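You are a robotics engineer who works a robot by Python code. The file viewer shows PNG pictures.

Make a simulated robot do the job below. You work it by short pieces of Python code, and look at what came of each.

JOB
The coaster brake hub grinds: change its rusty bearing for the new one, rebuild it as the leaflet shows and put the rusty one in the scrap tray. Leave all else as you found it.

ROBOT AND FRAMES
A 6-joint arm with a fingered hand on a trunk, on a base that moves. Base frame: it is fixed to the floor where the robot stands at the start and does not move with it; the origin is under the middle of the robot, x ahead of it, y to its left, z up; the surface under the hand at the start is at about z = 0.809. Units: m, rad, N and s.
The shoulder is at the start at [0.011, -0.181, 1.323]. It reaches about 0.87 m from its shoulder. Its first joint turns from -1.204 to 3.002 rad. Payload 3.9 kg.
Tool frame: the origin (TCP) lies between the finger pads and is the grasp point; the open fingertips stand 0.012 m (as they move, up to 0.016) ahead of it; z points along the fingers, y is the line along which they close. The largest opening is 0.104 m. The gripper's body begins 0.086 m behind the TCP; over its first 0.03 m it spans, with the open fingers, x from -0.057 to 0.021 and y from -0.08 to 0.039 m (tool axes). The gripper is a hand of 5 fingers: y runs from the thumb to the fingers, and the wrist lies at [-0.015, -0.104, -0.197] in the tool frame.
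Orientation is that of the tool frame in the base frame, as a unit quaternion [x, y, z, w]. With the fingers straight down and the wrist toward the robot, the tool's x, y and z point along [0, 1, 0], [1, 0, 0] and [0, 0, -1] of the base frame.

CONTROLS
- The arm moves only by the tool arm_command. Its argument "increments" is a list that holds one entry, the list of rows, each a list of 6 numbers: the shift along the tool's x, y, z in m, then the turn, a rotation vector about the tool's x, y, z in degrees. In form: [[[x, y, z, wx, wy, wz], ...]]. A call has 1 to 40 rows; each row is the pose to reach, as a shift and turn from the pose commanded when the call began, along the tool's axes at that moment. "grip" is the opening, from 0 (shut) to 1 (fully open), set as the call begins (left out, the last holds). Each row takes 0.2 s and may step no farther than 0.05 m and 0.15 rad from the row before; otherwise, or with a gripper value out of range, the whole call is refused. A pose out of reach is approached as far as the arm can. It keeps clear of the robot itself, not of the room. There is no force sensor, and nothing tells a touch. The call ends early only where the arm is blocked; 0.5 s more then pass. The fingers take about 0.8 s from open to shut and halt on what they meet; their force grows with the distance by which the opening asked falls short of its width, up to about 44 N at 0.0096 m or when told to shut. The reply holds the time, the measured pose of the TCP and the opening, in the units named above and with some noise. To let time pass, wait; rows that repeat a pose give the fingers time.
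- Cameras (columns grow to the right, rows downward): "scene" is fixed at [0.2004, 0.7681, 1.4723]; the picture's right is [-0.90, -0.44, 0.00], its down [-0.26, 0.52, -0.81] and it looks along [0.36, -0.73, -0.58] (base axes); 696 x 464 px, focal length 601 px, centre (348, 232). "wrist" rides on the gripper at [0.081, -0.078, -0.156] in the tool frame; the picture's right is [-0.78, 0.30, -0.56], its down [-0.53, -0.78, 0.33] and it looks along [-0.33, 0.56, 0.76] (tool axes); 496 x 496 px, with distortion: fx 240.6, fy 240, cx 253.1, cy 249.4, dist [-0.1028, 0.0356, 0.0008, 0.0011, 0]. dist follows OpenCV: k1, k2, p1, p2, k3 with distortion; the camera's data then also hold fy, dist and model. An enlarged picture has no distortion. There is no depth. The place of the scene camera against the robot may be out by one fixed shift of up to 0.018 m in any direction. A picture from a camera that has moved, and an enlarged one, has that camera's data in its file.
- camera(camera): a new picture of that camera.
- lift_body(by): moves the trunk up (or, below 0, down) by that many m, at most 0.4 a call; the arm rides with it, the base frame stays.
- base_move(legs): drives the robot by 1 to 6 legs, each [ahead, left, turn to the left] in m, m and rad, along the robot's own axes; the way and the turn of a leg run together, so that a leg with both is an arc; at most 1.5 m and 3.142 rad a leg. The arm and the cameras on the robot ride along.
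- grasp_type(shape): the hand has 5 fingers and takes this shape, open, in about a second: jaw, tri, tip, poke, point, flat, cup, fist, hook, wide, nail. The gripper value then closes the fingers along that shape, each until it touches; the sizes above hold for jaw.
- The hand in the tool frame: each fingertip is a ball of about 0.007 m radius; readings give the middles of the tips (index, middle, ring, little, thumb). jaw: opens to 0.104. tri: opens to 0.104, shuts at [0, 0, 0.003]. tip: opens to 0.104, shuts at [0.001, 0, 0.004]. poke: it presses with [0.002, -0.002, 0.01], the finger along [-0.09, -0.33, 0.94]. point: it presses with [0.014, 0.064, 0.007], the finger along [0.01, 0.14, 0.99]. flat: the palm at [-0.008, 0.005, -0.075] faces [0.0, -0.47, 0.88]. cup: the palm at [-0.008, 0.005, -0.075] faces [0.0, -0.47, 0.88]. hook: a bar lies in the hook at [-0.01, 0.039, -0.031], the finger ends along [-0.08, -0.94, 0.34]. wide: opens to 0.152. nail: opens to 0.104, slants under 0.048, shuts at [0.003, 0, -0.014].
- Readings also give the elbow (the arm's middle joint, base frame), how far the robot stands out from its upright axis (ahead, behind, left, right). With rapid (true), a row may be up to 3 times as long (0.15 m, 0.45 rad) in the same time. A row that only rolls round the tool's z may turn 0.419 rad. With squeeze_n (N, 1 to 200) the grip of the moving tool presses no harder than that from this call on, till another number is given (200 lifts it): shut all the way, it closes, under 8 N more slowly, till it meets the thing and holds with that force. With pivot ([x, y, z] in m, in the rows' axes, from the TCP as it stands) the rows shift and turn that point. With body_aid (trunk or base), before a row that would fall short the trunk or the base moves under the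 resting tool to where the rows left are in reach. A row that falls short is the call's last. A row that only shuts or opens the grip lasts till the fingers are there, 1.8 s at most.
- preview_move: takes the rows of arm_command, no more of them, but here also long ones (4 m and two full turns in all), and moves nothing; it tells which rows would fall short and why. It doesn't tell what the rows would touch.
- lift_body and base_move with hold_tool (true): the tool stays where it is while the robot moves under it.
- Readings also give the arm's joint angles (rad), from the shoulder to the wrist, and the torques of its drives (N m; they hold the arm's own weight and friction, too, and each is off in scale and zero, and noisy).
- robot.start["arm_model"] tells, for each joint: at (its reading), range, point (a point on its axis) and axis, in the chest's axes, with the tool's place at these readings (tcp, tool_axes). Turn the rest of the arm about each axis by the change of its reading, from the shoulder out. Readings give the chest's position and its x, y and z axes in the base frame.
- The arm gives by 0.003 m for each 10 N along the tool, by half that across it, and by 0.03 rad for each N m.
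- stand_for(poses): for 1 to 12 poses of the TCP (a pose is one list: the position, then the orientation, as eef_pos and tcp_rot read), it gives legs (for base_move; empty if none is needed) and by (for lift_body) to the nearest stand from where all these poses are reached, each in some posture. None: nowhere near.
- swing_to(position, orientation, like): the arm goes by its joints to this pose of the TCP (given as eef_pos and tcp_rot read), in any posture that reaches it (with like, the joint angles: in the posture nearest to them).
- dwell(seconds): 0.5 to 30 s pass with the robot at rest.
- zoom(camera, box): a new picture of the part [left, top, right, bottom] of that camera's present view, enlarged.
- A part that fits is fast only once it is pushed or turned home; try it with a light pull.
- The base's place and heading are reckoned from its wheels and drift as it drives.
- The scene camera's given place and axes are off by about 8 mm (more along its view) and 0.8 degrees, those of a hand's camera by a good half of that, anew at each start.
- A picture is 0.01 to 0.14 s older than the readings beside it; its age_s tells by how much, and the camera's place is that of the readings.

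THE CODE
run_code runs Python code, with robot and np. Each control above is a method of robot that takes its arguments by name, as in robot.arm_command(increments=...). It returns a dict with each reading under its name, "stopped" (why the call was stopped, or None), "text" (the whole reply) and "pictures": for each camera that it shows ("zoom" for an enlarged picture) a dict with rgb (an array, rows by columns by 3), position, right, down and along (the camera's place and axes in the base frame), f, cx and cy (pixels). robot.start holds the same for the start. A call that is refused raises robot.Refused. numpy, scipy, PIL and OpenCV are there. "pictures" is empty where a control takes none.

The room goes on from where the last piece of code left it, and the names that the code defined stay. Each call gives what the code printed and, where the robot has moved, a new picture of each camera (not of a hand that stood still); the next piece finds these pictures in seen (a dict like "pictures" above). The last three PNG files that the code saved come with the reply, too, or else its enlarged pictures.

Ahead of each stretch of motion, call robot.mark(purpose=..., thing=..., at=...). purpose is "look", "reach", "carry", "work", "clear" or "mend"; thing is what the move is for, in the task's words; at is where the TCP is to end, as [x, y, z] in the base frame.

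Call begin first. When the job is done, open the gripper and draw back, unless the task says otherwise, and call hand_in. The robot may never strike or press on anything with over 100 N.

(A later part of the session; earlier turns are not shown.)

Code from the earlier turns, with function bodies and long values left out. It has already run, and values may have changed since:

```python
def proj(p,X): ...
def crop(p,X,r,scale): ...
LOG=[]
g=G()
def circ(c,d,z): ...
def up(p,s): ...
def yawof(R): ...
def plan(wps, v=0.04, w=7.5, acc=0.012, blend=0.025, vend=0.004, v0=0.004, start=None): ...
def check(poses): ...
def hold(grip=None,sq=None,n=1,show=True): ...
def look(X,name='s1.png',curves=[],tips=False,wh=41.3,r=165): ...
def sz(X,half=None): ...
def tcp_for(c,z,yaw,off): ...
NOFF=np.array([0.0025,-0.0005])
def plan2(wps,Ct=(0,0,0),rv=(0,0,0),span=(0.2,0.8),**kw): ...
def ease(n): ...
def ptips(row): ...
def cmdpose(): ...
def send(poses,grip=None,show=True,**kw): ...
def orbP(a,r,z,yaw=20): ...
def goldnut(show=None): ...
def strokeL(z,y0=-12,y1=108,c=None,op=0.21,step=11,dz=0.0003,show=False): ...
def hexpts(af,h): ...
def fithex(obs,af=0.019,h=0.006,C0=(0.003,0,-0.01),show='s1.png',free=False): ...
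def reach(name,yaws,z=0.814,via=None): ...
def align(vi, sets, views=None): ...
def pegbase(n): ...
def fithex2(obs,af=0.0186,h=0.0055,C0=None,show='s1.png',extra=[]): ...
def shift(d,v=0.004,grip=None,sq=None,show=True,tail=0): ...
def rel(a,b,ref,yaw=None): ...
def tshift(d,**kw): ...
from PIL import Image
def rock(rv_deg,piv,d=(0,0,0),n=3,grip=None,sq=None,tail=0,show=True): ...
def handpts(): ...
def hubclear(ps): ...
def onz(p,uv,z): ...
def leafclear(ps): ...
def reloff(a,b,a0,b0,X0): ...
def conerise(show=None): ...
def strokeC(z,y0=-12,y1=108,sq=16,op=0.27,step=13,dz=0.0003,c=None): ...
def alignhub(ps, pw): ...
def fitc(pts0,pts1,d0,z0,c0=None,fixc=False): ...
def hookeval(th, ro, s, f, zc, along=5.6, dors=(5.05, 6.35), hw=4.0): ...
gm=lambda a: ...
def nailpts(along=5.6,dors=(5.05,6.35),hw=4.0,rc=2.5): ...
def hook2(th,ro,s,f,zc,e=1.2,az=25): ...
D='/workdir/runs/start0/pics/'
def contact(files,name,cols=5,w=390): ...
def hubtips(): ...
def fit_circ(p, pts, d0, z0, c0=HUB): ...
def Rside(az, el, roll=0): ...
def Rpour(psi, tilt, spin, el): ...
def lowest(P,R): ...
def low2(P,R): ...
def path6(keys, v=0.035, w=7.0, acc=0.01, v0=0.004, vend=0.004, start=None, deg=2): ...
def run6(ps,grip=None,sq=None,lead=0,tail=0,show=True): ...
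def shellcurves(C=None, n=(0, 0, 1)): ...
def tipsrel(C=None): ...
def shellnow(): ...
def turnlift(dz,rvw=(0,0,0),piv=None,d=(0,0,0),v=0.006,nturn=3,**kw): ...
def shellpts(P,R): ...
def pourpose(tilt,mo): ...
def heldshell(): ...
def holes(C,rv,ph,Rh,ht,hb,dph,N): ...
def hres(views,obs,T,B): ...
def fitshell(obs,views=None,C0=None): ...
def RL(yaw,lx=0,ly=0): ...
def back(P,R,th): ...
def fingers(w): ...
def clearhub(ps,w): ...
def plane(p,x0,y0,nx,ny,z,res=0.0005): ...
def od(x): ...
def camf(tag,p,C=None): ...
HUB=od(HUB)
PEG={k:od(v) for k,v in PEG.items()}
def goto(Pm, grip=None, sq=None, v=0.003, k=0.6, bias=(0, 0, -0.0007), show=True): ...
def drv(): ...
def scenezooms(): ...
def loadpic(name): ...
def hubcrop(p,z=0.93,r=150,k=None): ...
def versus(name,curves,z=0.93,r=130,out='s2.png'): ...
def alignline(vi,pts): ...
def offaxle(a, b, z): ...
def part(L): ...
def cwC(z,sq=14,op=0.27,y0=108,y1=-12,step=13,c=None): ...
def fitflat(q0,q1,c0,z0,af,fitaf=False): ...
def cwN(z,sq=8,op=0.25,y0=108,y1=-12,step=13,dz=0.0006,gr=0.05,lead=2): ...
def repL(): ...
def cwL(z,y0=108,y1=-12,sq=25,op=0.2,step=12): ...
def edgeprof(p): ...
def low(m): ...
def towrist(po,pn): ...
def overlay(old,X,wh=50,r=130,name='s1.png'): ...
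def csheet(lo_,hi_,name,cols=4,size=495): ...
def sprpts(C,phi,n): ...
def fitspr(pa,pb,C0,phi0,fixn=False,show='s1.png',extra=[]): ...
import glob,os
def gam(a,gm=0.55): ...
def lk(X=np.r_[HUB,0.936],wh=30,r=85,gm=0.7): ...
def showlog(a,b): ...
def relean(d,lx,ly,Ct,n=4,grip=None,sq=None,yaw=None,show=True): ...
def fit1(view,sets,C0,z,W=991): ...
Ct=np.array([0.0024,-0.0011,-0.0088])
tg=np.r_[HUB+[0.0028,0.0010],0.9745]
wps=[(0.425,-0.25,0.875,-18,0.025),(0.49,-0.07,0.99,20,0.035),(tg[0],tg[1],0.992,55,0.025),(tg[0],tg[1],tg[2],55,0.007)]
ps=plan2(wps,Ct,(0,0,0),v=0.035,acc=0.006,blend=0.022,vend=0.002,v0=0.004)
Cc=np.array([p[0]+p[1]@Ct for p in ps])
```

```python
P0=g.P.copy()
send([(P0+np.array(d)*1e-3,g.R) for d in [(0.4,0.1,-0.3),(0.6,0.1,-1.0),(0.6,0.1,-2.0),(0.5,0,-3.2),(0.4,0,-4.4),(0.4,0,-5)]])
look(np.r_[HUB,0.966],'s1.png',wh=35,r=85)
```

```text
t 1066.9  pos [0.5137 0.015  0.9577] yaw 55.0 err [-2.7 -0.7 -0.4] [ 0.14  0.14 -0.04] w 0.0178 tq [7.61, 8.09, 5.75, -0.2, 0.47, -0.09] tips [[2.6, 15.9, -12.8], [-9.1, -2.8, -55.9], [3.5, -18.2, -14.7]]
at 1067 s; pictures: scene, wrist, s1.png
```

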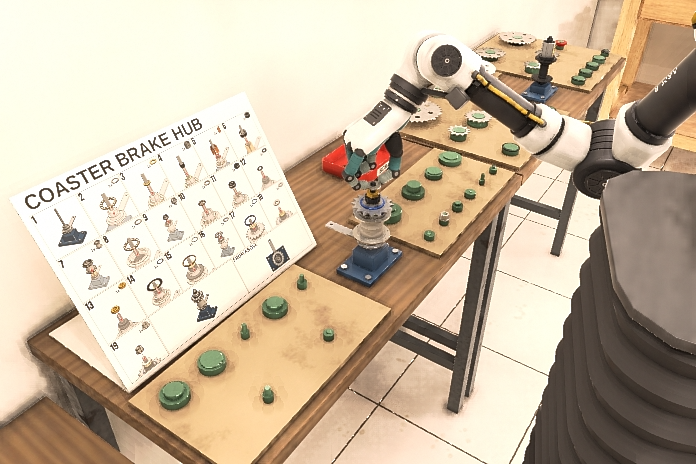

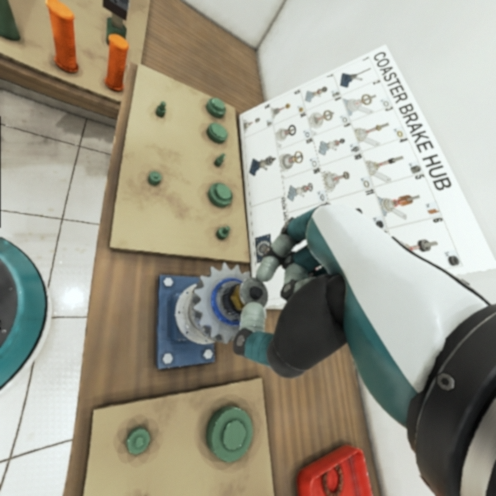

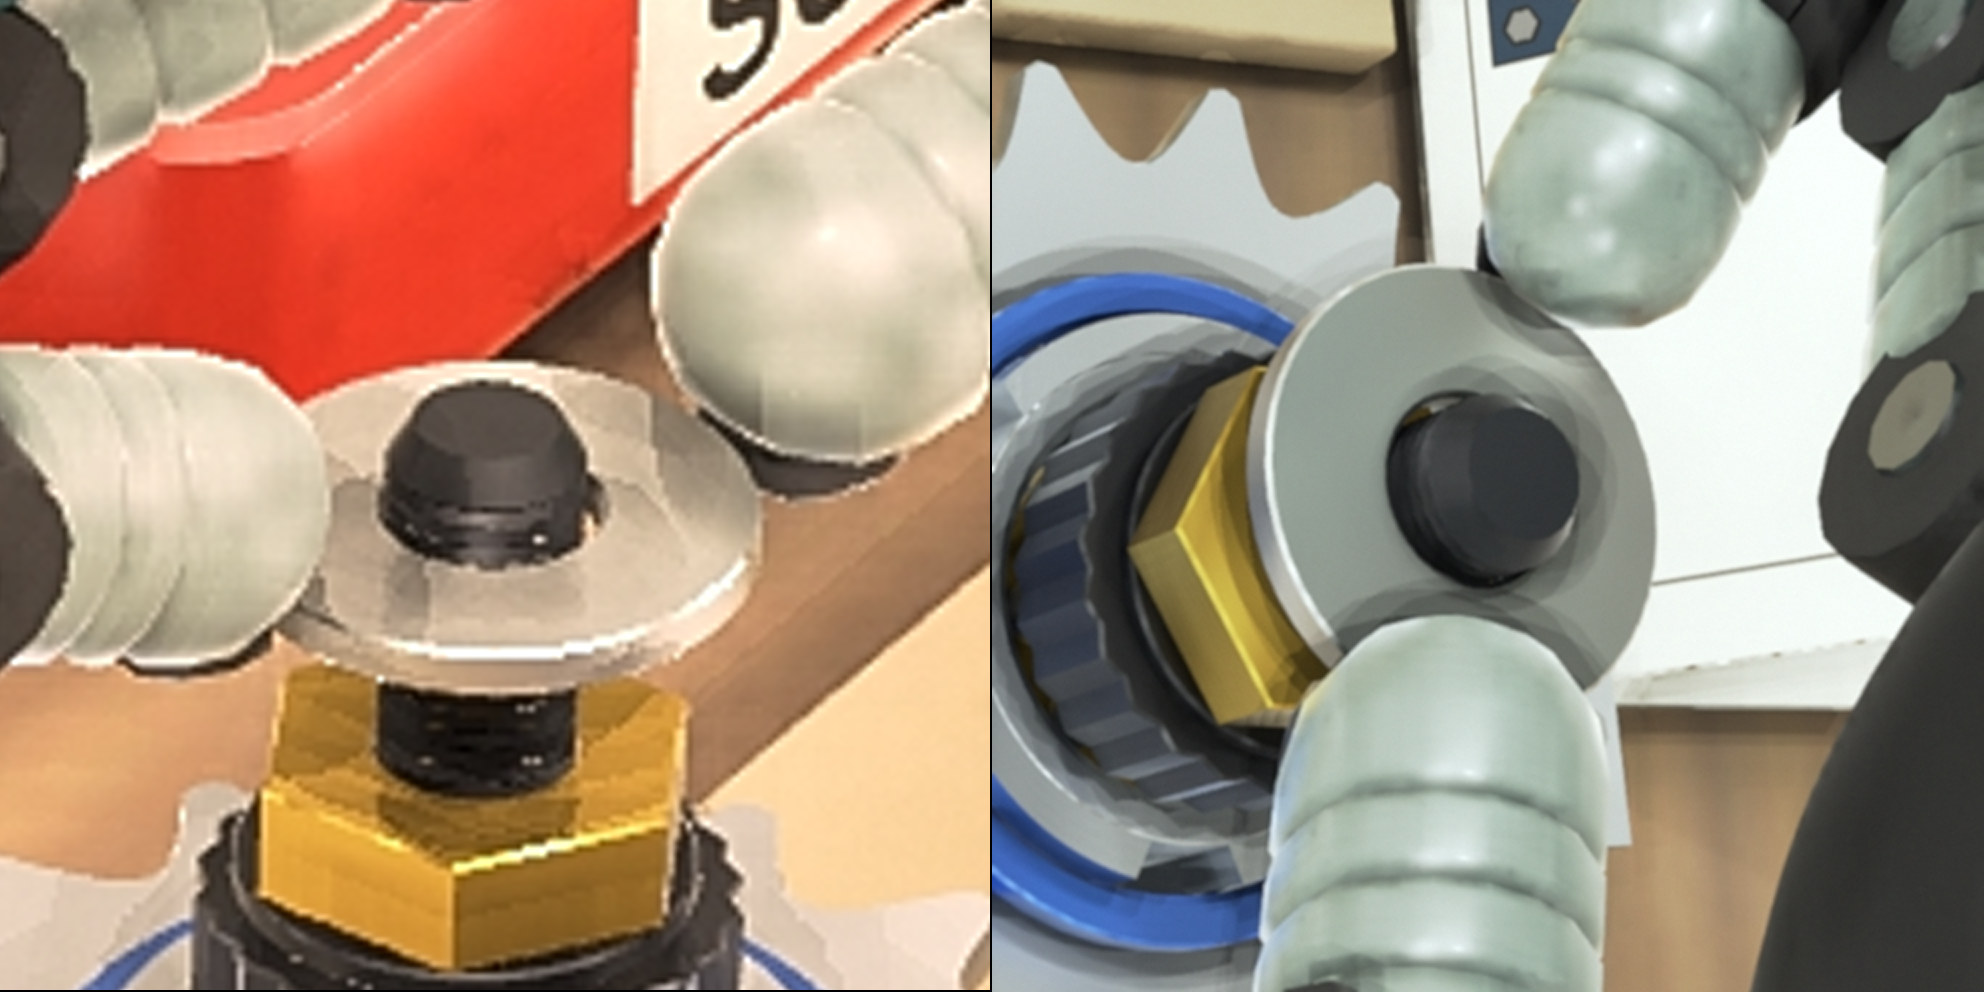

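```python
shift([0.0,0,0.9456-g.P[2]],v=0.003)
look(np.r_[HUB,0.956],'s1.png',wh=35,r=85)
showlog(3,99)
```

```text
31 0.0189 0.9505] yaw 20 lean [0. 0. 0.] w 0.037
20 34.0 tip cmd [0.5143 0.0169 0.9515] meas [0.5136 0.0192 0.9509] yaw 20 lean [0. 0. 0.] w 0.0161
21 34.8 tip cmd [0.5143 0.0169 0.9555] meas [0.5143 0.0187 0.9521] yaw 20 lean [0. 0. 0.] w 0.016
22 35.3 tip cmd [0.5143 0.0169 0.9595] meas [0.5127 0.0173 0.9526] yaw 20 lean [0. 0. 0.] w 0.0157
23 36.0 tip cmd [0.5143 0.0169 0.9645] meas [0.5129 0.0165 0.9548] yaw 20 lean [0. 0. 0.] w 0.0148
24 36.9 tip cmd [0.5143 0.0169 0.9685] meas [0.5147 0.0176 0.9665] yaw 20 lean [0. 0. 0.] w 0.011
25 38.8 tip cmd [0.5143 0.0167 0.9635] meas [0.5119 0.0166 0.9635] yaw 20 lean [0. 0. 0.] w 0.0231
26 40.9 tip cmd [0.5143 0.0167 0.9615] meas [0.5137 0.0176 0.9648] yaw 20 lean [0. 0. 0.] w 0.0114
27 41.9 tip cmd [0.5143 0.0167 0.9615] meas [0.5127 0.0185 0.9655] yaw 30 lean [0. 0. 0.] w 0.0084
28 42.9 tip cmd [0.5155 0.0152 0.9615] meas [0.5137 0.0171 0.9652] yaw 55 lean [0. 0. 0.] w 0.0066
29 45.0 tip cmd [0.5143 0.0167 0.9545] meas [0.5129 0.0172 0.9553] yaw 20 lean [0. 0. 0.] w 0.0394
30 46.7 tip cmd [0.5143 0.0167 0.9545] meas [0.511  0.0153 0.9519] yaw 20 lean [0. 0. 0.] w 0.0207
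31 47.6 tip cmd [0.5127 0.0167 0.9625] meas [0.51   0.0161 0.9514] yaw 20 lean [0. 0. 0.] w 0.0207
32 48.1 tip cmd [0.5127 0.0167 0.9655] meas [0.5094 0.0157 0.9511] yaw 20 lean [0. 0. 0.] w 0.0206
33 48.8 tip cmd [0.5127 0.0167 0.9685] meas [0.5086 0.0147 0.9528] yaw 20 lean [0. 0. 0.] w 0.0212
34 49.4 tip cmd [0.5127 0.0167 0.9715] meas [0.5075 0.0155 0.9553] yaw 20 lean [0. 0. 0.] w 0.0211
35 50.8 tip cmd [0.5127 0.0167 0.9645] meas [0.5108 0.0129 0.9648] yaw 50 lean [0. 0. 0.] w 0.0168
36 52.1 tip cmd [0.5122 0.0155 0.962 ] meas [0.5084 0.0162 0.9639] yaw 20 lean [0. 0. 0.] w 0.0168
37 53.8 tip cmd [0.5143 0.0169 0.967 ] meas [0.514  0.0177 0.9676] yaw 20 lean [0. 0. 0.] w 0.0292
38 54.7 nail cmd [0.5143 0.0169 0.967 ] meas [0.5141 0.0177 0.9676] yaw 20 lean [0. 0. 0.] w 0.0982
39 56.7 nail cmd [0.5143 0.0169 0.967 ] meas [0.5141 0.0176 0.9676] yaw 20 lean [0. 0. 0.] w 0.0304
40 58.3 nail cmd [0.5143 0.0159 0.9447] meas [0.5129 0.0179 0.9446] yaw 20 lean [0. 0. 0.] w 0.0313
41 59.7 nail cmd [0.5143 0.0159 0.9447] meas [0.5137 0.0177 0.9465] yaw 20 lean [0. 0. 0.] w 0.0177
42 61.3 nail cmd [0.5143 0.0159 0.9412] meas [0.5136 0.0176 0.9413] yaw 20 lean [0. 0. 0.] w 0.028
43 62.5 nail cmd [0.5143 0.0159 0.9412] meas [0.5141 0.0156 0.9441] yaw 20 lean [0. 0. 0.] w 0.0169
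44 63.4 nail cmd [0.5143 0.0159 0.9492] meas [0.5151 0.0162 0.9449] yaw 20 lean [0. 0. 0.] w 0.0151
45 64.1 nail cmd [0.5143 0.0159 0.9532] meas [0.5147 0.0174 0.9474] yaw 20 lean [0. 0. 0.] w 0.0136
46 64.7 nail cmd [0.5143 0.0159 0.9572] meas [0.5123 0.0158 0.9474] yaw 20 lean [0. 0. 0.] w 0.0128
47 66.2 nail cmd [0.5143 0.0159 0.9612] meas [0.5124 0.0182 0.9622] yaw 20 lean [0. 0. 0.] w 0.0
48 68.0 nail cmd [0.516  0.0141 0.9535] meas [0.5151 0.0144 0.9533] yaw 20 lean [0. 0. 0.] w 0.0209
49 69.6 nail cmd [0.516  0.0141 0.9535] meas [0.5155 0.013  0.9549] yaw 20 lean [0. 0. 0.] w 0.0075
50 70.4 nail cmd [0.5161 0.0153 0.952 ] meas [0.5146 0.0126 0.9546] yaw 32 lean [ 0.  0. -0.] w 0.0074
51 71.2 nail cmd [0.5164 0.0157 0.952 ] meas [0.5154 0.0136 0.9543] yaw 44 lean [ 0.  0. -0.] w 0.0074
52 72.9 nail cmd [0.5167 0.0178 0.9535] meas [0.5165 0.0181 0.9545] yaw 100 lean [0. 0. 0.] w 0.0073
53 73.5 nail cmd [0.5167 0.0178 0.9575] meas [0.5159 0.0188 0.9544] yaw 100 lean [0. 0. 0.] w 0.0069
54 75.2 nail cmd [0.5167 0.0178 0.954 ] meas [0.5156 0.0188 0.9541] yaw 100 lean [0. 0. 0.] w 0.0232
55 78.1 nail cmd [0.5139 0.0144 0.954 ] meas [0.5129 0.0144 0.9531] yaw -20 lean [0. 0. 0.] w 0.0231
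56 79.7 nail cmd [0.5139 0.0144 0.954 ] meas [0.5127 0.0151 0.9535] yaw -20 lean [0. 0. 0.] w 0.0075
57 82.1 nail cmd [0.5167 0.0178 0.954 ] meas [0.5137 0.0182 0.9542] yaw 100 lean [0. 0. 0.] w 0.0072
58 82.5 nail cmd [0.5167 0.0178 0.9575] meas [0.5135 0.0181 0.9544] yaw 100 lean [0. 0. 0.] w 0.0068
59 85.6 nail cmd [0.5143 0.0146 0.9541] meas [0.5136 0.015  0.9549] yaw -20 lean [0. 0. 0.] w 0.0229
60 87.2 nail cmd [0.5143 0.0146 0.9541] meas [0.5122 0.0151 0.955 ] yaw -20 lean [0. 0. 0.] w 0.0069
61 89.7 nail cmd [0.5171 0.018  0.9581] meas [0.5132 0.0189 0.9563] yaw 100 lean [0. 0. 0.] w 0.0056
62 92.8 nail cmd [0.5143 0.0146 0.9544] meas [0.515  0.0144 0.9551] yaw -20 lean [0. 0. 0.] w 0.0229
63 93.9 nail cmd [0.5143 0.0146 0.9544] meas [0.5147 0.0145 0.9554] yaw -20 lean [0. 0. 0.] w 0.0088
64 96.4 nail cmd [0.5171 0.018  0.9584] meas [0.5131 0.0187 0.956 ] yaw 100 lean [0. 0. 0.] w 0.0055
65 99.4 nail cmd [0.5143 0.0146 0.9537] meas [0.5154 0.016  0.9535] yaw -20 lean [0. 0. 0.] w 0.0235
66 101.0 nail cmd [0.5143 0.0146 0.9537] meas [0.5132 0.0169 0.9549] yaw -20 lean [0. 0. 0.] w 0.0075
67 103.6 nail cmd [0.5171 0.018  0.9582] meas [0.5133 0.0178 0.9557] yaw 100 lean [0. 0. 0.] w 0.0055
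68 106.9 nail cmd [0.5143 0.0146 0.9541] meas [0.5146 0.0152 0.9556] yaw -20 lean [0. 0. 0.] w 0.0229
69 108.4 nail cmd [0.5143 0.0146 0.9541] meas [0.5126 0.0156 0.956 ] yaw -20 lean [0. 0. 0.] w 0.0079
70 111.1 nail cmd [0.5171 0.018  0.9586] meas [0.5121 0.018  0.9581] yaw 100 lean [0. 0. 0.] w 0.0065
71 114.2 nail cmd [0.5143 0.0146 0.9544] meas [0.5142 0.0159 0.9549] yaw -20 lean [0. 0. 0.] w 0.024
72 115.5 nail cmd [0.5143 0.0146 0.9544] meas [0.5124 0.0155 0.9561] yaw -20 lean [0. 0. 0.] w 0.0089
73 118.8 nail cmd [0.5171 0.018  0.9589] meas [0.5131 0.0177 0.9555] yaw 100 lean [0. 0. 0.] w 0.0066
74 121.9 nail cmd [0.5143 0.0146 0.9547] meas [0.5149 0.0153 0.9553] yaw -20 lean [0. 0. 0.] w 0.0235
75 123.5 nail cmd [0.5143 0.0146 0.9547] meas [0.5134 0.0154 0.9552] yaw -20 lean [0. 0. 0.] w 0.0074
76 126.7 nail cmd [0.5171 0.018  0.9592] meas [0.514  0.0182 0.9568] yaw 100 lean [0. 0. 0.] w 0.0056
77 131.3 nail cmd [0.4906 0.0083 0.969 ] meas [0.4895 0.0089 0.9683] yaw 20 lean [0. 0. 0.] w 0.0765
78 134.6 nail cmd [0.4791 0.0037 0.9707] meas [0.4784 0.0054 0.9709] yaw 20 lean [0. 0. 0.] w 0.0784
79 140.0 nail cmd [0.4758 0.0025 0.9719] meas [0.4763 0.0042 0.9732] yaw 20 lean [0. 0. 0.] w 0.0779
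80 141.8 nail cmd [0.5148 0.0145 0.967 ] meas [0.5138 0.0171 0.9661] yaw 29 lean [0. 0. 0.] w 0.0752
81 143.0 nail cmd [0.5148 0.0145 0.9575] meas [0.5149 0.0152 0.9582] yaw 29 lean [0. 0. 0.] w 0.0265
82 144.2 nail cmd [0.5148 0.0145 0.9575] meas [0.5149 0.0153 0.9584] yaw 29 lean [0. 0. 0.] w 0.0109
83 145.1 nail cmd [0.5148 0.0145 0.9615] meas [0.5161 0.0156 0.9612] yaw 29 lean [0. 0. 0.] w 0.0084
84 146.8 nail cmd [0.5144 0.0142 0.9565] meas [0.5146 0.0161 0.9564] yaw 17 lean [0. 0. 0.] w 0.0207
85 148.1 nail cmd [0.5144 0.0142 0.9565] meas [0.5145 0.0152 0.9578] yaw 17 lean [0. 0. 0.] w 0.0092
86 149.9 nail cmd [0.5157 0.0159 0.9615] meas [0.513  0.0194 0.9623] yaw 65 lean [0. 0. 0.] w 0.0075
87 150.6 nail cmd [0.5157 0.0159 0.9578] meas [0.5121 0.0205 0.9586] yaw 65 lean [0. 0. 0.] w 0.0078
88 152.7 nail cmd [0.5151 0.0148 0.9575] meas [0.5146 0.0152 0.9576] yaw 38 lean [0. 0. 0.] w 0.0233
89 153.5 nail cmd [0.5155 0.0153 0.9575] meas [0.5156 0.0166 0.9576] yaw 51 lean [0. 0. 0.] w 0.0233
90 154.7 nail cmd [0.5155 0.0153 0.9575] meas [0.5156 0.017  0.9583] yaw 51 lean [0. 0. 0.] w 0.0113
91 156.0 nail cmd [0.5156 0.0157 0.9665] meas [0.5165 0.0178 0.9668] yaw 62 lean [0. 0. 0.] w 0.0076
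92 156.9 nail cmd [0.5156 0.0156 0.9635] meas [0.5158 0.0178 0.9639] yaw 58 lean [0. 0. 0.] w 0.0068
93 159.0 nail cmd [0.5154 0.0152 0.9505] meas [0.5152 0.0159 0.9509] yaw 50 lean [0. 0. 0.] w 0.0303
94 159.8 nail cmd [0.5157 0.0158 0.9505] meas [0.5154 0.0165 0.9495] yaw 63 lean [0. 0. 0.] w 0.0303
95 161.3 nail cmd [0.5157 0.0158 0.9505] meas [0.516  0.0174 0.951 ] yaw 63 lean [0. 0. 0.] w 0.0142
96 162.4 nail cmd [0.5159 0.0164 0.959 ] meas [0.515  0.0173 0.9576] yaw 67 lean [0. 0. 0.] w 0.0136
97 165.9 nail cmd [ 0.4366 -0.1539  0.833 ] meas [ 0.4372 -0.1542  0.833 ] yaw 20 lean [0. 0. 0.] w 0.0136
98 167.0 nail cmd [ 0.4357 -0.1537  0.8148] meas [ 0.436  -0.1519  0.8154] yaw 20 lean [0. 0. 0.] w 0.0136
at 1068 s; pictures: scene, wrist, s1.png
```

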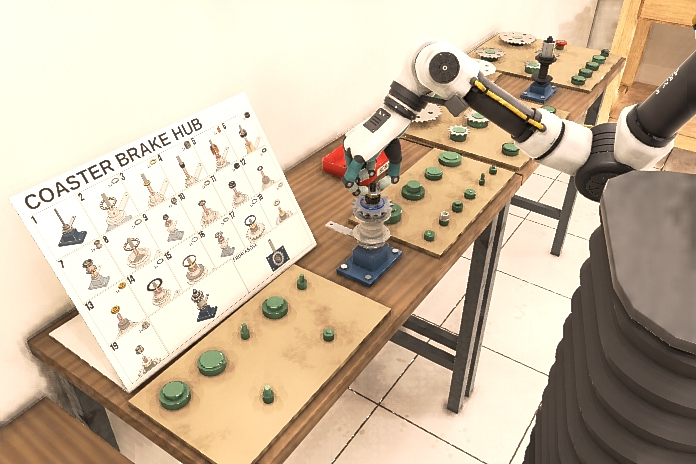

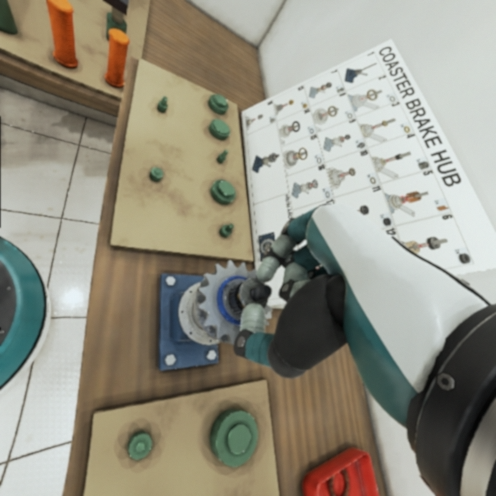

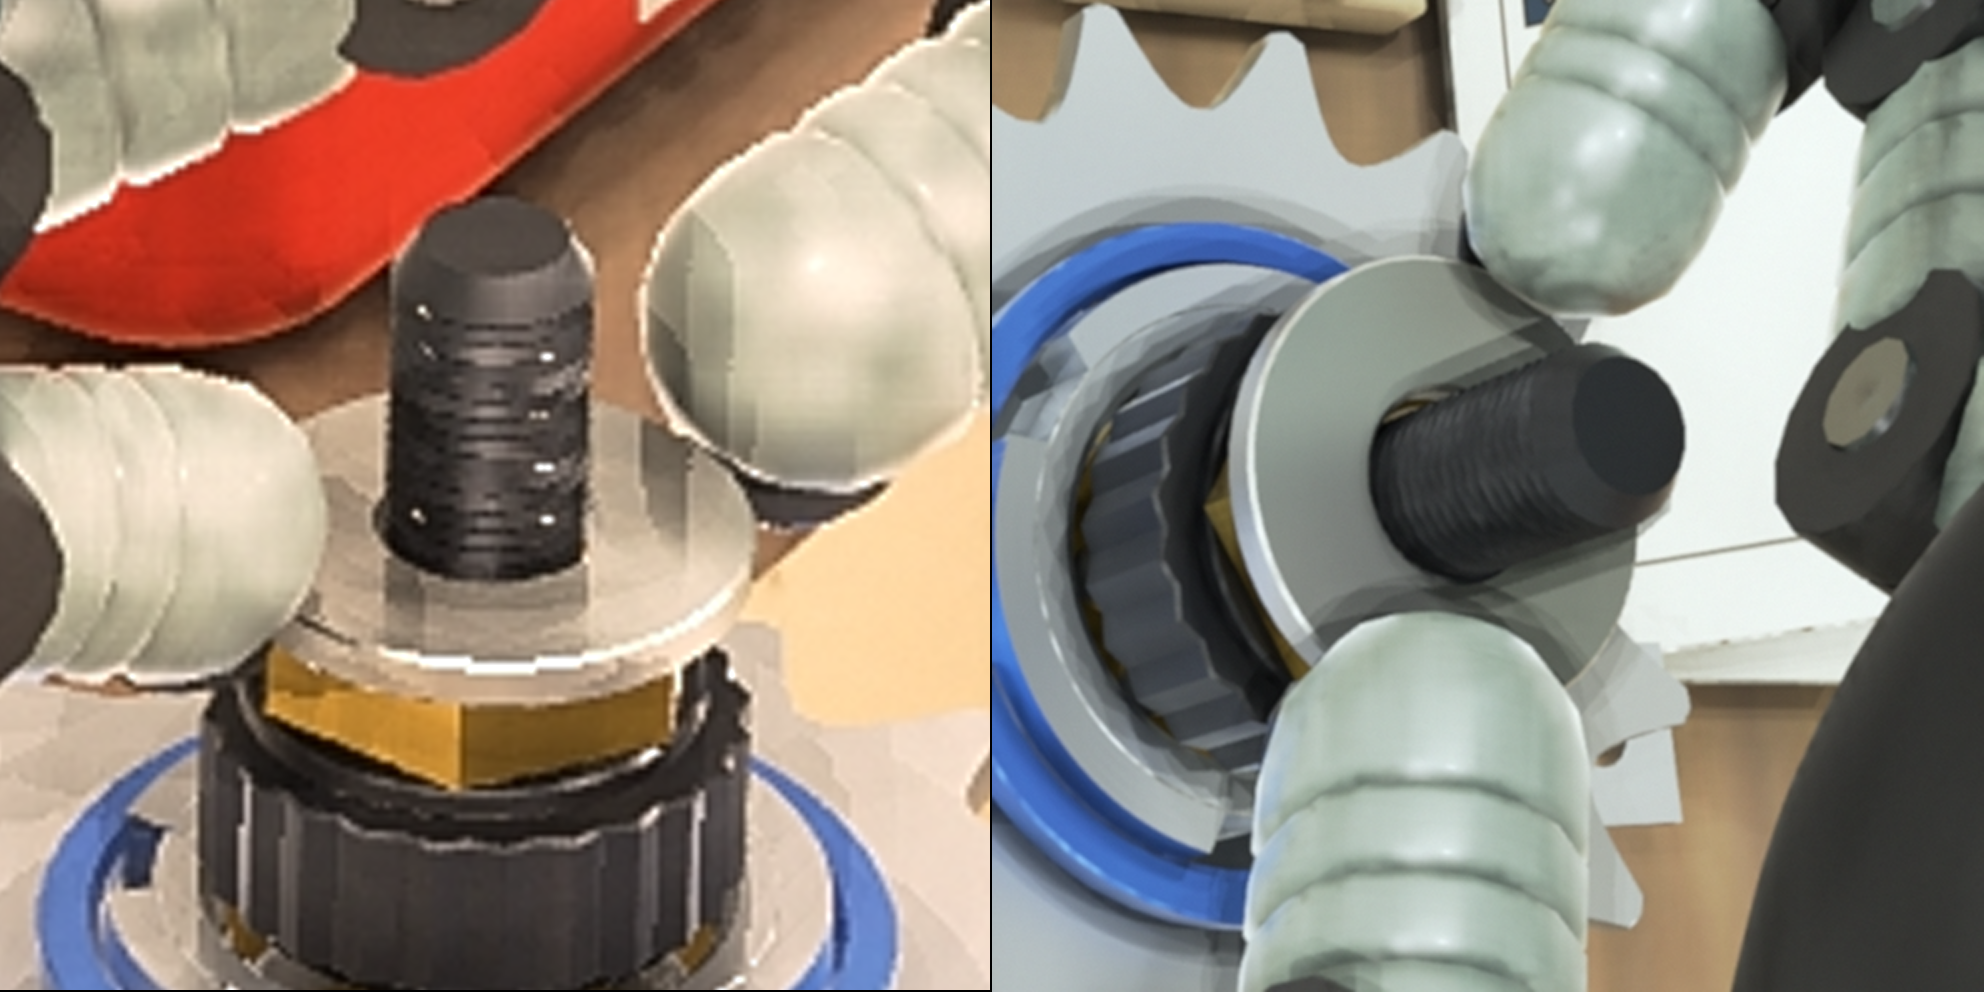

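```python
i0=[i for i,L in enumerate(LOG) if 'cmd' in L and np.linalg.norm(L['cmd'][0][:2]-PEG['r1'][:2])<0.015 and L['time_s']>600];print(i0)
for i in range(i0[0],458):
    L=LOG[i];P,R=L['cmd'];print(i,L['time_s'],L['shape'],P.round(4),'mz %.4f'%L['cam'][0][2],'yaw %.0f'%yawof(R),'w %.1f'%(L['gripper_width']*1e3))
a=sz(np.r_[PEG['r2'][:2],0.826]);Image.fromarray(crop(camf('S',a),np.r_[PEG['r2'][:2],0.826],70,7)['rgb']).save('s1.png')
```

```text
[402, 403, 404, 405, 406, 407]
402 823.3 nail [ 0.4417 -0.0947  0.862 ] mz 0.8631 yaw 14 w 23.2
403 824.2 tri [ 0.4417 -0.0947  0.862 ] mz 0.8629 yaw 14 w 97.1
404 826.0 tri [ 0.4414 -0.0942  0.8275] mz 0.8287 yaw 5 w 26.8
405 826.8 tri [ 0.4432 -0.0949  0.8269] mz 0.8277 yaw 5 w 25.1
406 828.0 tri [ 0.4432 -0.0949  0.8269] mz 0.8276 yaw 5 w 14.8
407 829.3 tri [ 0.4432 -0.0949  0.8429] mz 0.8438 yaw 5 w 10.6
408 833.8 tri [0.5144 0.0137 0.982 ] mz 0.9828 yaw 65 w 7.9
409 834.7 tri [0.5166 0.0144 0.981 ] mz 0.9806 yaw 65 w 6.0
410 835.6 tri [0.5181 0.0144 0.979 ] mz 0.9788 yaw 65 w 6.0
411 836.8 tri [0.5178 0.0144 0.9738] mz 0.9736 yaw 65 w 6.0
412 839.3 tri [0.5178 0.0144 0.9648] mz 0.9653 yaw 65 w 11.3
413 841.4 tri [0.512  0.0131 0.9575] mz 0.9570 yaw 108 w 25.9
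414 842.9 tri [0.512  0.0131 0.9575] mz 0.9562 yaw 108 w 13.2
415 845.9 tri [0.511  0.0149 0.9565] mz 0.9569 yaw -12 w 14.1
416 849.2 tri [0.512  0.0131 0.9569] mz 0.9554 yaw 108 w 25.9
417 850.5 tri [0.512  0.0131 0.9569] mz 0.9556 yaw 108 w 13.4
418 853.3 tri [0.511  0.0149 0.9563] mz 0.9545 yaw -12 w 13.4
419 856.6 tri [0.512  0.0131 0.9567] mz 0.9542 yaw 108 w 26.6
420 858.0 tri [0.512  0.0131 0.9567] mz 0.9540 yaw 108 w 14.1
421 860.8 tri [0.511  0.0149 0.9561] mz 0.9549 yaw -12 w 13.8
422 864.1 tri [0.512  0.0131 0.9565] mz 0.9559 yaw 108 w 27.7
423 865.5 tri [0.512  0.0131 0.9565] mz 0.9549 yaw 108 w 13.5
424 868.5 tri [0.511  0.0149 0.9559] mz 0.9546 yaw -12 w 14.2
425 871.8 tri [0.512  0.0131 0.9565] mz 0.9540 yaw 108 w 24.6
426 872.9 tri [0.512  0.0131 0.9565] mz 0.9535 yaw 108 w 14.6
427 876.0 tri [0.511  0.0149 0.9561] mz 0.9570 yaw -12 w 12.3
428 879.3 tri [0.512  0.0131 0.9565] mz 0.9543 yaw 108 w 23.4
429 880.8 tri [0.512  0.0131 0.9565] mz 0.9549 yaw 108 w 9.9
430 883.7 tri [0.511  0.0149 0.9561] mz 0.9564 yaw -12 w 9.2
431 887.0 tri [0.512  0.0131 0.9565] mz 0.9545 yaw 108 w 27.6
432 888.5 tri [0.512  0.0131 0.9565] mz 0.9537 yaw 108 w 15.7
433 891.4 tri [0.511  0.0149 0.9561] mz 0.9565 yaw -12 w 14.4
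434 894.7 tri [0.512  0.0131 0.9565] mz 0.9544 yaw 108 w 23.4
435 896.4 tri [0.512  0.0131 0.9565] mz 0.9543 yaw 108 w 15.0
436 899.3 tri [0.511  0.0149 0.9561] mz 0.9559 yaw -12 w 14.2
437 902.5 tri [0.512  0.0131 0.9565] mz 0.9541 yaw 108 w 21.2
438 903.4 tri [0.512  0.0131 0.9565] mz 0.9549 yaw 108 w 16.2
439 906.4 tri [0.511  0.0149 0.9561] mz 0.9607 yaw -12 w 13.6
440 909.7 tri [0.5118 0.0131 0.98  ] mz 0.9795 yaw 97 w 31.4
441 910.6 nail [0.5118 0.0131 0.98  ] mz 0.9794 yaw 97 w 97.2
442 913.1 nail [0.5156 0.015  0.9441] mz 0.9435 yaw 97 w 25.4
443 914.3 nail [0.5171 0.015  0.9441] mz 0.9446 yaw 97 w 16.0
444 917.1 nail [0.5131 0.0116 0.9437] mz 0.9446 yaw -12 w 13.6
445 920.2 nail [0.5169 0.0154 0.9437] mz 0.9424 yaw 108 w 21.0
446 921.6 nail [0.5169 0.0154 0.9437] mz 0.9426 yaw 108 w 14.4
447 924.7 nail [0.5131 0.0116 0.9434] mz 0.9425 yaw -12 w 13.4
448 927.6 nail [0.5169 0.0154 0.9434] mz 0.9440 yaw 108 w 21.1
449 929.0 nail [0.5169 0.0154 0.9434] mz 0.9427 yaw 108 w 16.4
450 932.0 nail [0.5131 0.0116 0.9431] mz 0.9451 yaw -12 w 14.0
451 935.0 nail [0.5169 0.0154 0.9431] mz 0.9424 yaw 108 w 21.6
452 936.1 nail [0.5169 0.0154 0.9431] mz 0.9415 yaw 108 w 15.5
453 939.3 nail [0.5131 0.0116 0.9428] mz 0.9437 yaw -12 w 13.4
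454 940.8 nail [0.5131 0.0116 0.9428] mz 0.9424 yaw -12 w 25.1
455 944.1 nail [ 0.5246 -0.2253  0.8403] mz 0.8398 yaw 0 w 52.4
456 945.4 nail [ 0.5262 -0.2228  0.8205] mz 0.8202 yaw 0 w 52.4
457 946.3 nail [ 0.5268 -0.2233  0.8153] mz 0.8160 yaw 0 w 52.4
at 1068 s; pictures: s1.png
```

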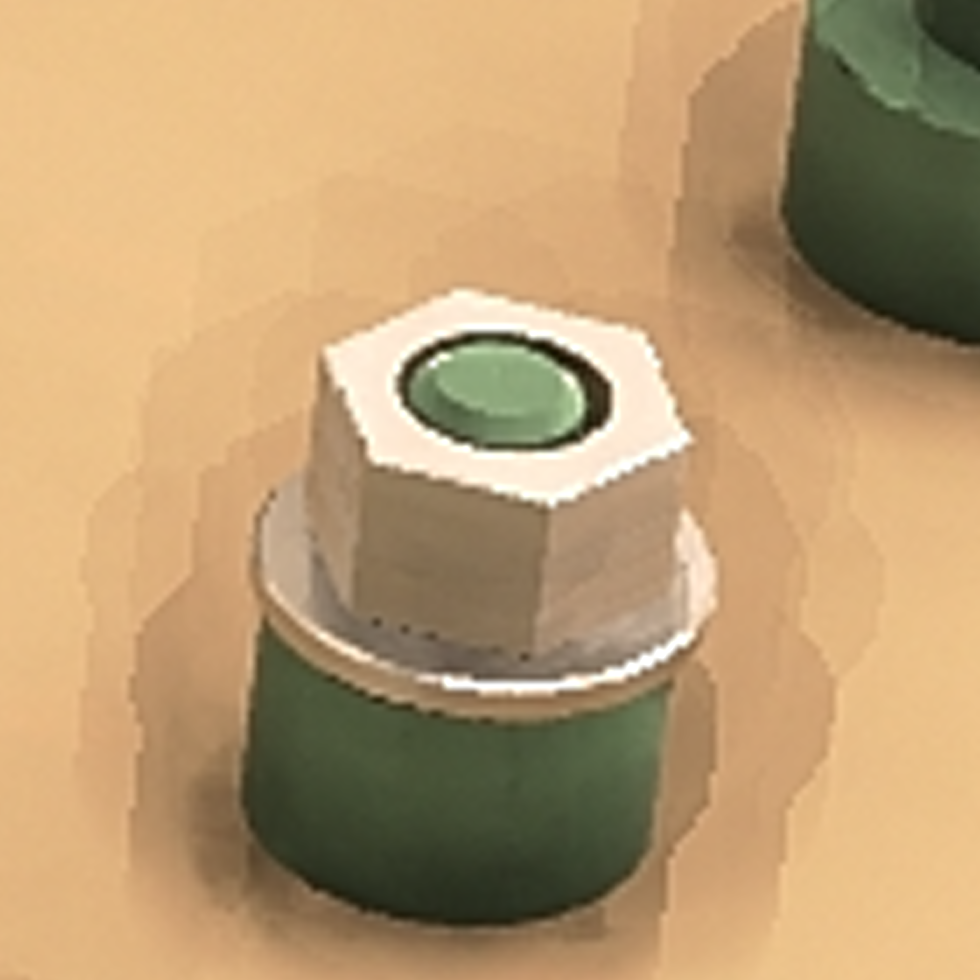

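```python
pn=crop(camf('S',a),np.r_[PEG['r2'][:2],0.826],70,7)
def unproj(p,q,z):
    q=np.atleast_2d(q).astype(float);d=np.array(p['along'])+np.outer((q[:,0]-p['cx'])/p['f'],p['right'])+np.outer((q[:,1]-p['cy'])/p['f'],p['down'])
    return p['position']+d*((z-p['position'][2])/d[:,2])[:,None]
q=[(462,290),(642,331),(692,440),(552,502),(372,462),(323,354)]
Xn=unproj(pn,q,0.8307);c=Xn.mean(0);d=Xn-c;print(c,(np.linalg.norm(d,axis=1)*1e3).round(1),(np.degrees(np.arctan2(d[:,1],d[:,0]))%60).round(1))
print(unproj(pn,[(487,580)],0.8211), proj(pn,np.array([np.r_[c[:2],0.8194],np.r_[c[:2],0.8211]])))
fs=sorted([os.path.basename(f)[:-4] for f in glob.glob(D+'*_zoom.png')],key=lambda s:int(s.split('_')[0]))
print([f for f in fs if 380<int(f.split('_')[0])<640])
```

```text
[ 0.433  -0.1538  0.8307] [8.7 8.7 8.7 8.6 8.7 8.7] [2.7 4.5 3.  2.7 4.7 3.8]
[[ 0.4326 -0.153   0.8211]] [[481.4772 601.274 ]
 [485.249  570.7654]]
['382_zoom', '384_zoom', '396_zoom', '398_zoom', '399_zoom', '407_zoom', '409_zoom', '413_zoom', '420_zoom', '425_zoom', '427_zoom', '431_zoom', '438_zoom', '443_zoom', '445_zoom', '448_zoom', '449_zoom', '450_zoom', '451_zoom', '452_zoom', '453_zoom', '454_zoom', '455_zoom', '456_zoom', '459_zoom', '461_zoom', '462_zoom', '463_zoom', '464_zoom', '465_zoom', '466_zoom', '467_zoom', '468_zoom', '469_zoom', '470_zoom', '471_zoom', '472_zoom', '477_zoom', '479_zoom', '480_zoom', '481_zoom', '482_zoom', '483_zoom', '484_zoom', '485_zoom', '486_zoom', '489_zoom', '491_zoom', '492_zoom', '493_zoom', '494_zoom', '495_zoom', '496_zoom', '497_zoom', '498_zoom', '499_zoom', '500_zoom', '501_zoom', '502_zoom', '507_zoom', '509_zoom', '510_zoom', '511_zoom', '512_zoom', '513_zoom', '514_zoom', '515_zoom', '516_zoom', '517_zoom', '519_zoom', '523_zoom', '525_zoom', '529_zoom',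 '531_zoom', '533_zoom', '535_zoom', '538_zoom', '540_zoom', '546_zoom', '548_zoom', '554_zoom', '556_zoom', '564_zoom', '566_zoom', '568_zoom', '570_zoom', '571_zoom', '573_zoom', '574_zoom', '576_zoom', '581_zoom', '583_zoom', '584_zoom', '586_zoom', '594_zoom', '596_zoom', '602_zoom', '604_zoom', '605_zoom', '607_zoom', '613_zoom', '615_zoom', '619_zoom', '621_zoom', '626_zoom', '628_zoom', '633_zoom', '635_zoom']
at 1068 s; pictures: none, as the robot has not moved
```

```python
def sc(name,X,r=80):
    p=loadpic(name);return crop(camf('S',p),np.array(X),r,330/r)['rgb']
o=[sc('613_zoom',np.r_[HUB,0.962]),sc('619_zoom',np.r_[HUB,0.968]),sc('633_zoom',np.r_[PEG['r2'][:2],0.826])]
o2=[]
for nm in ('382_zoom','407_zoom','443_zoom'):
    try:o2.append(sc(nm,np.r_[HUB,0.962]))
    except Exception as e:print(nm,e,loadpic(nm)['position']);o2.append(np.zeros_like(o[0]))
h=min(x.shape[0] for x in o+o2);w=min(x.shape[1] for x in o+o2)
Image.fromarray(np.vstack([np.hstack([x[:h,:w] for x in o]),np.hstack([x[:h,:w] for x in o2])])).save('s1.png')
Image.fromarray(np.hstack([up(loadpic('621_zoom'),2)['rgb'],up(loadpic('635_zoom'),2)['rgb']])).save('s2.png')
```

```text
at 1068 s; pictures: s1.png, s2.png
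```

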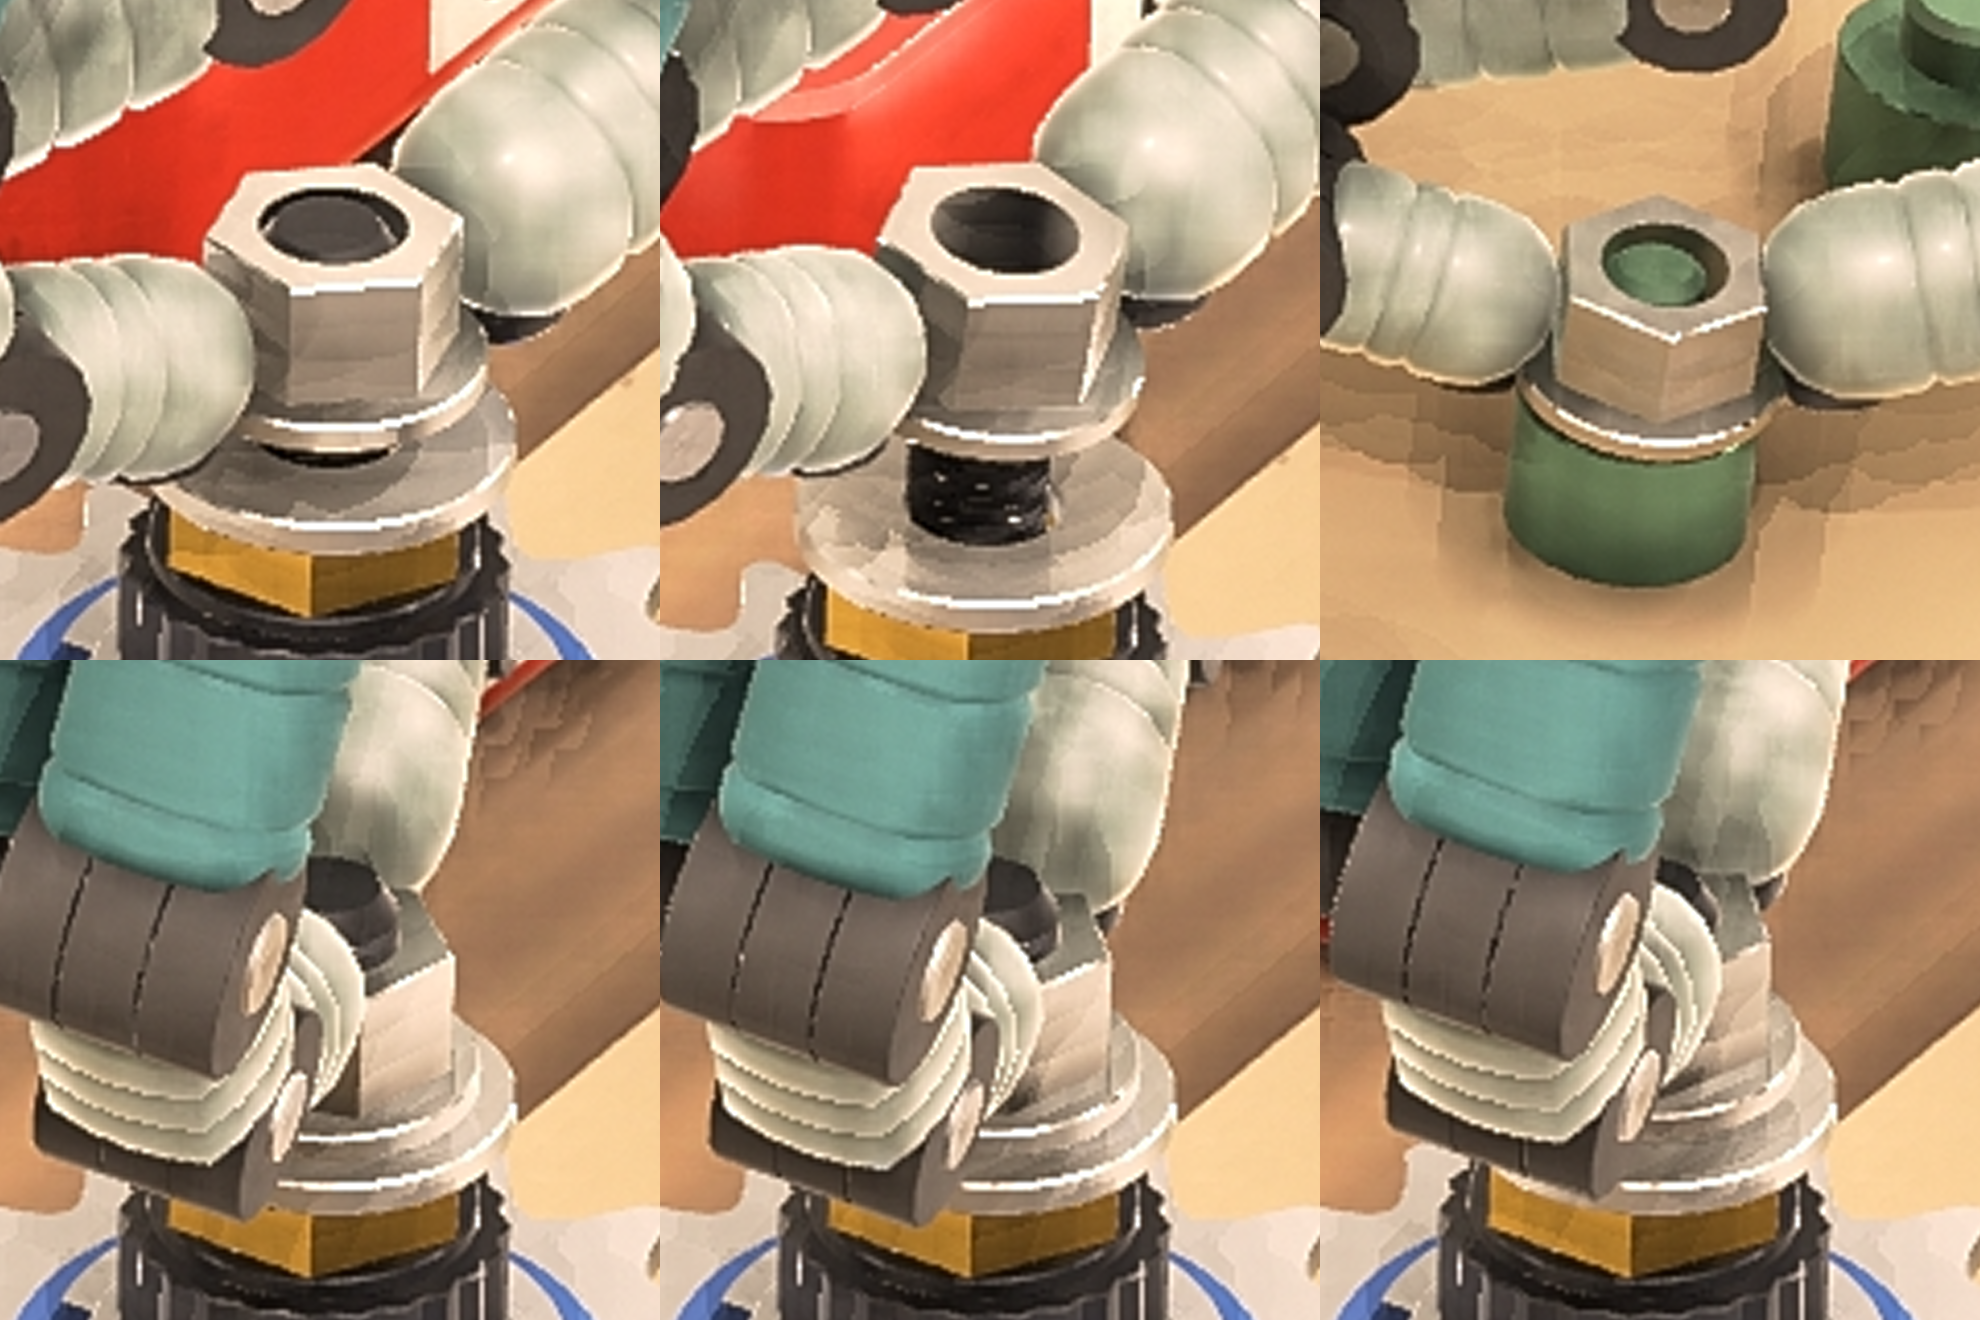

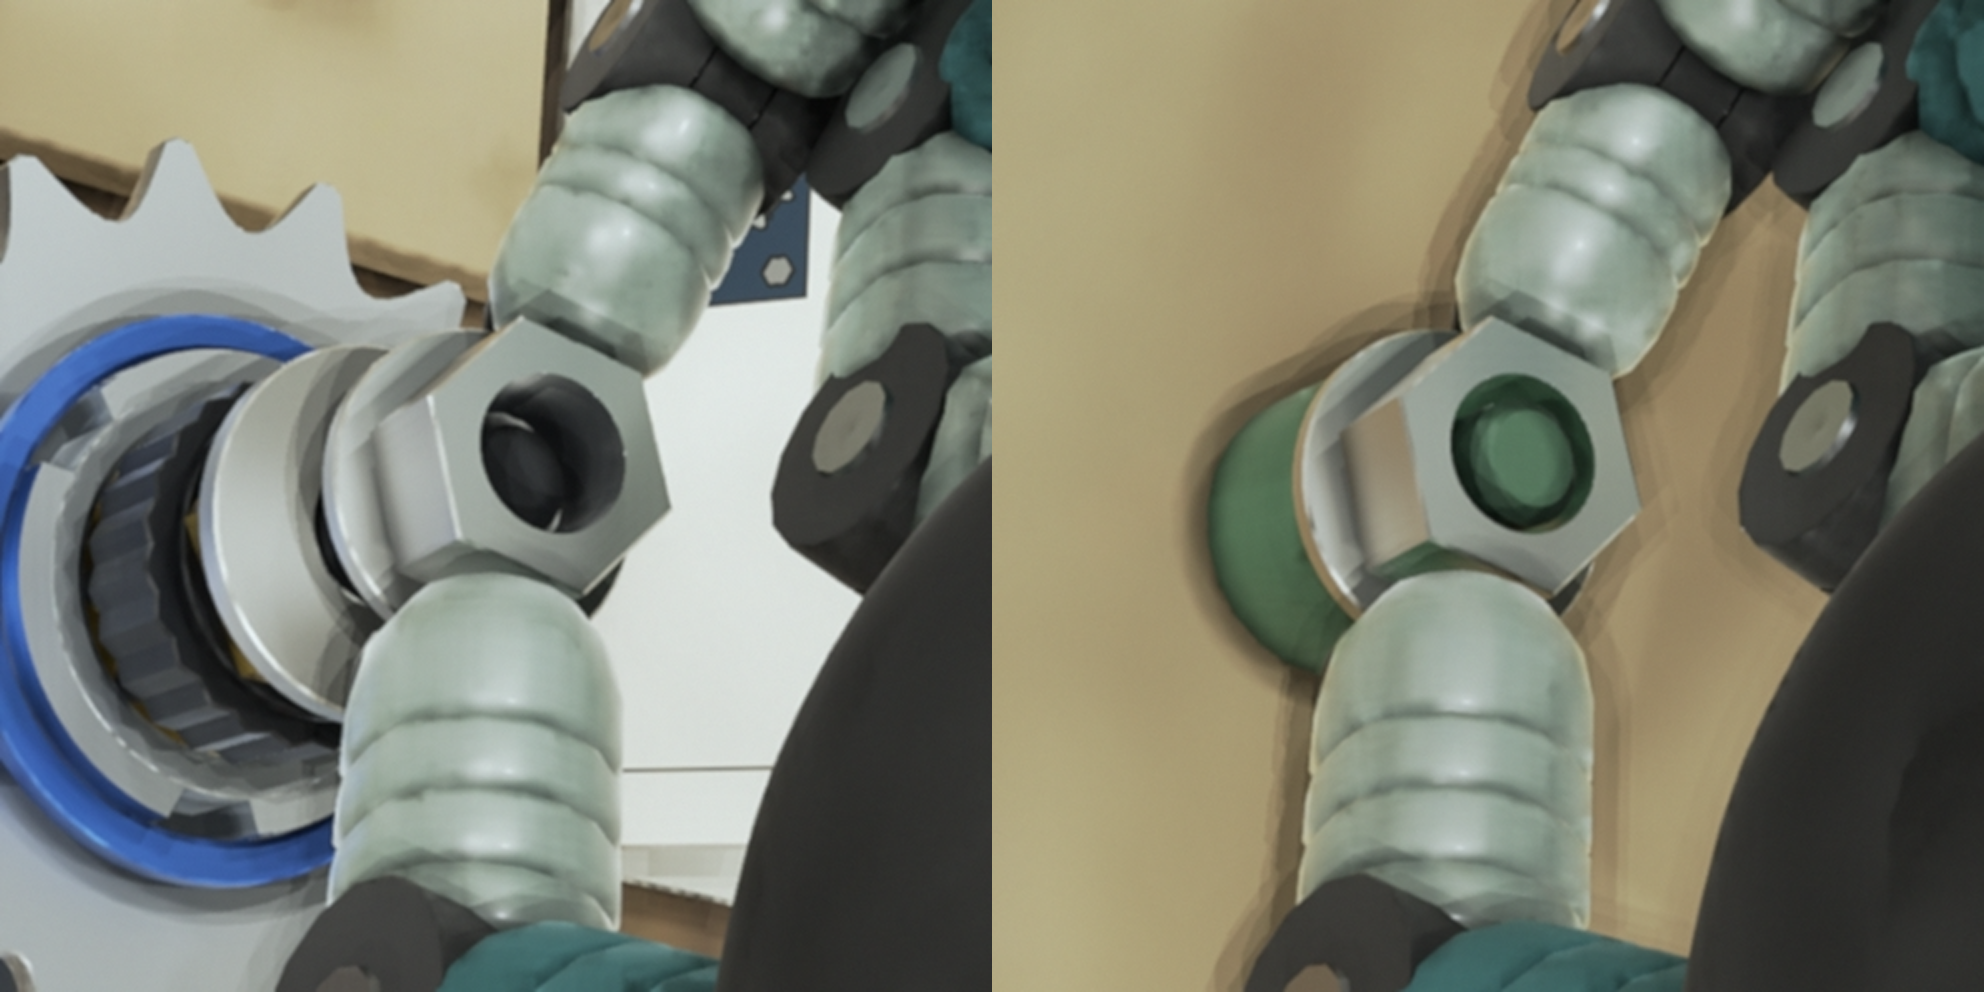

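```python
robot.mark(purpose='clear',thing='steel washer 18',at=[round(float(x),4) for x in (g.P[0],g.P[1],0.975)])
hold(0.28,5,n=1)
YN=33.6
Tn=tcp_for(np.array([0.4342,-0.1522]),0.8165,YN,NOFF);print(Tn)
robot.mark(purpose='reach',thing='flanged nut 19',at=[round(float(x),4) for x in (Tn[0],Tn[1],0.813)])
wps=[(g.P[0]-0.001,g.P[1],0.980,55,0.02),(0.490,-0.055,0.978,42),(Tn[0]+0.004,Tn[1]+0.008,0.875,YN),(Tn[0],Tn[1],0.848,YN,0.02),(Tn[0],Tn[1],Tn[2],YN,0.008)]
ps=plan(wps,v=0.04,acc=0.009,blend=0.02,vend=0.002)
print(len(ps),check(ps))
run6(ps)
versus('136_zoom',[circ(HUB,0.025,0.954),circ(HUB,0.025,0.952)],z=0.95,r=100)
overlay('635_zoom',np.r_[c[:2],0.825],wh=35,r=85)
```

```text
t 1069.8  pos [0.5152 0.0161 0.9451] yaw 54.9 err [-1.2  0.4 -0.5] [ 0.19  0.17 -0.12] w 0.0292 tq [7.33, 8.69, 6.73, -0.23, 0.72, -0.08] tips [[2.4, 22.4, -12.3], [-9.1, -4.6, -47.9], [2.1, -23.2, -14.5]]
[ 0.436  -0.154   0.8165]
15 None
t 1073.4  pos [ 0.4324 -0.1558  0.8144] yaw 34.0 err [-3.6 -1.8 -2.1] [0.36 0.13 0.4 ] w 0.0292 tq [2.0, 15.8, 5.35, -0.69, 0.93, -0.08] tips [[2.4, 22.4, -12.3], [-8.4, -4.5, -46.7], [2.1, -23.2, -14.5]]
at 1073 s; pictures: scene, wrist, s2.png, s1.png
```

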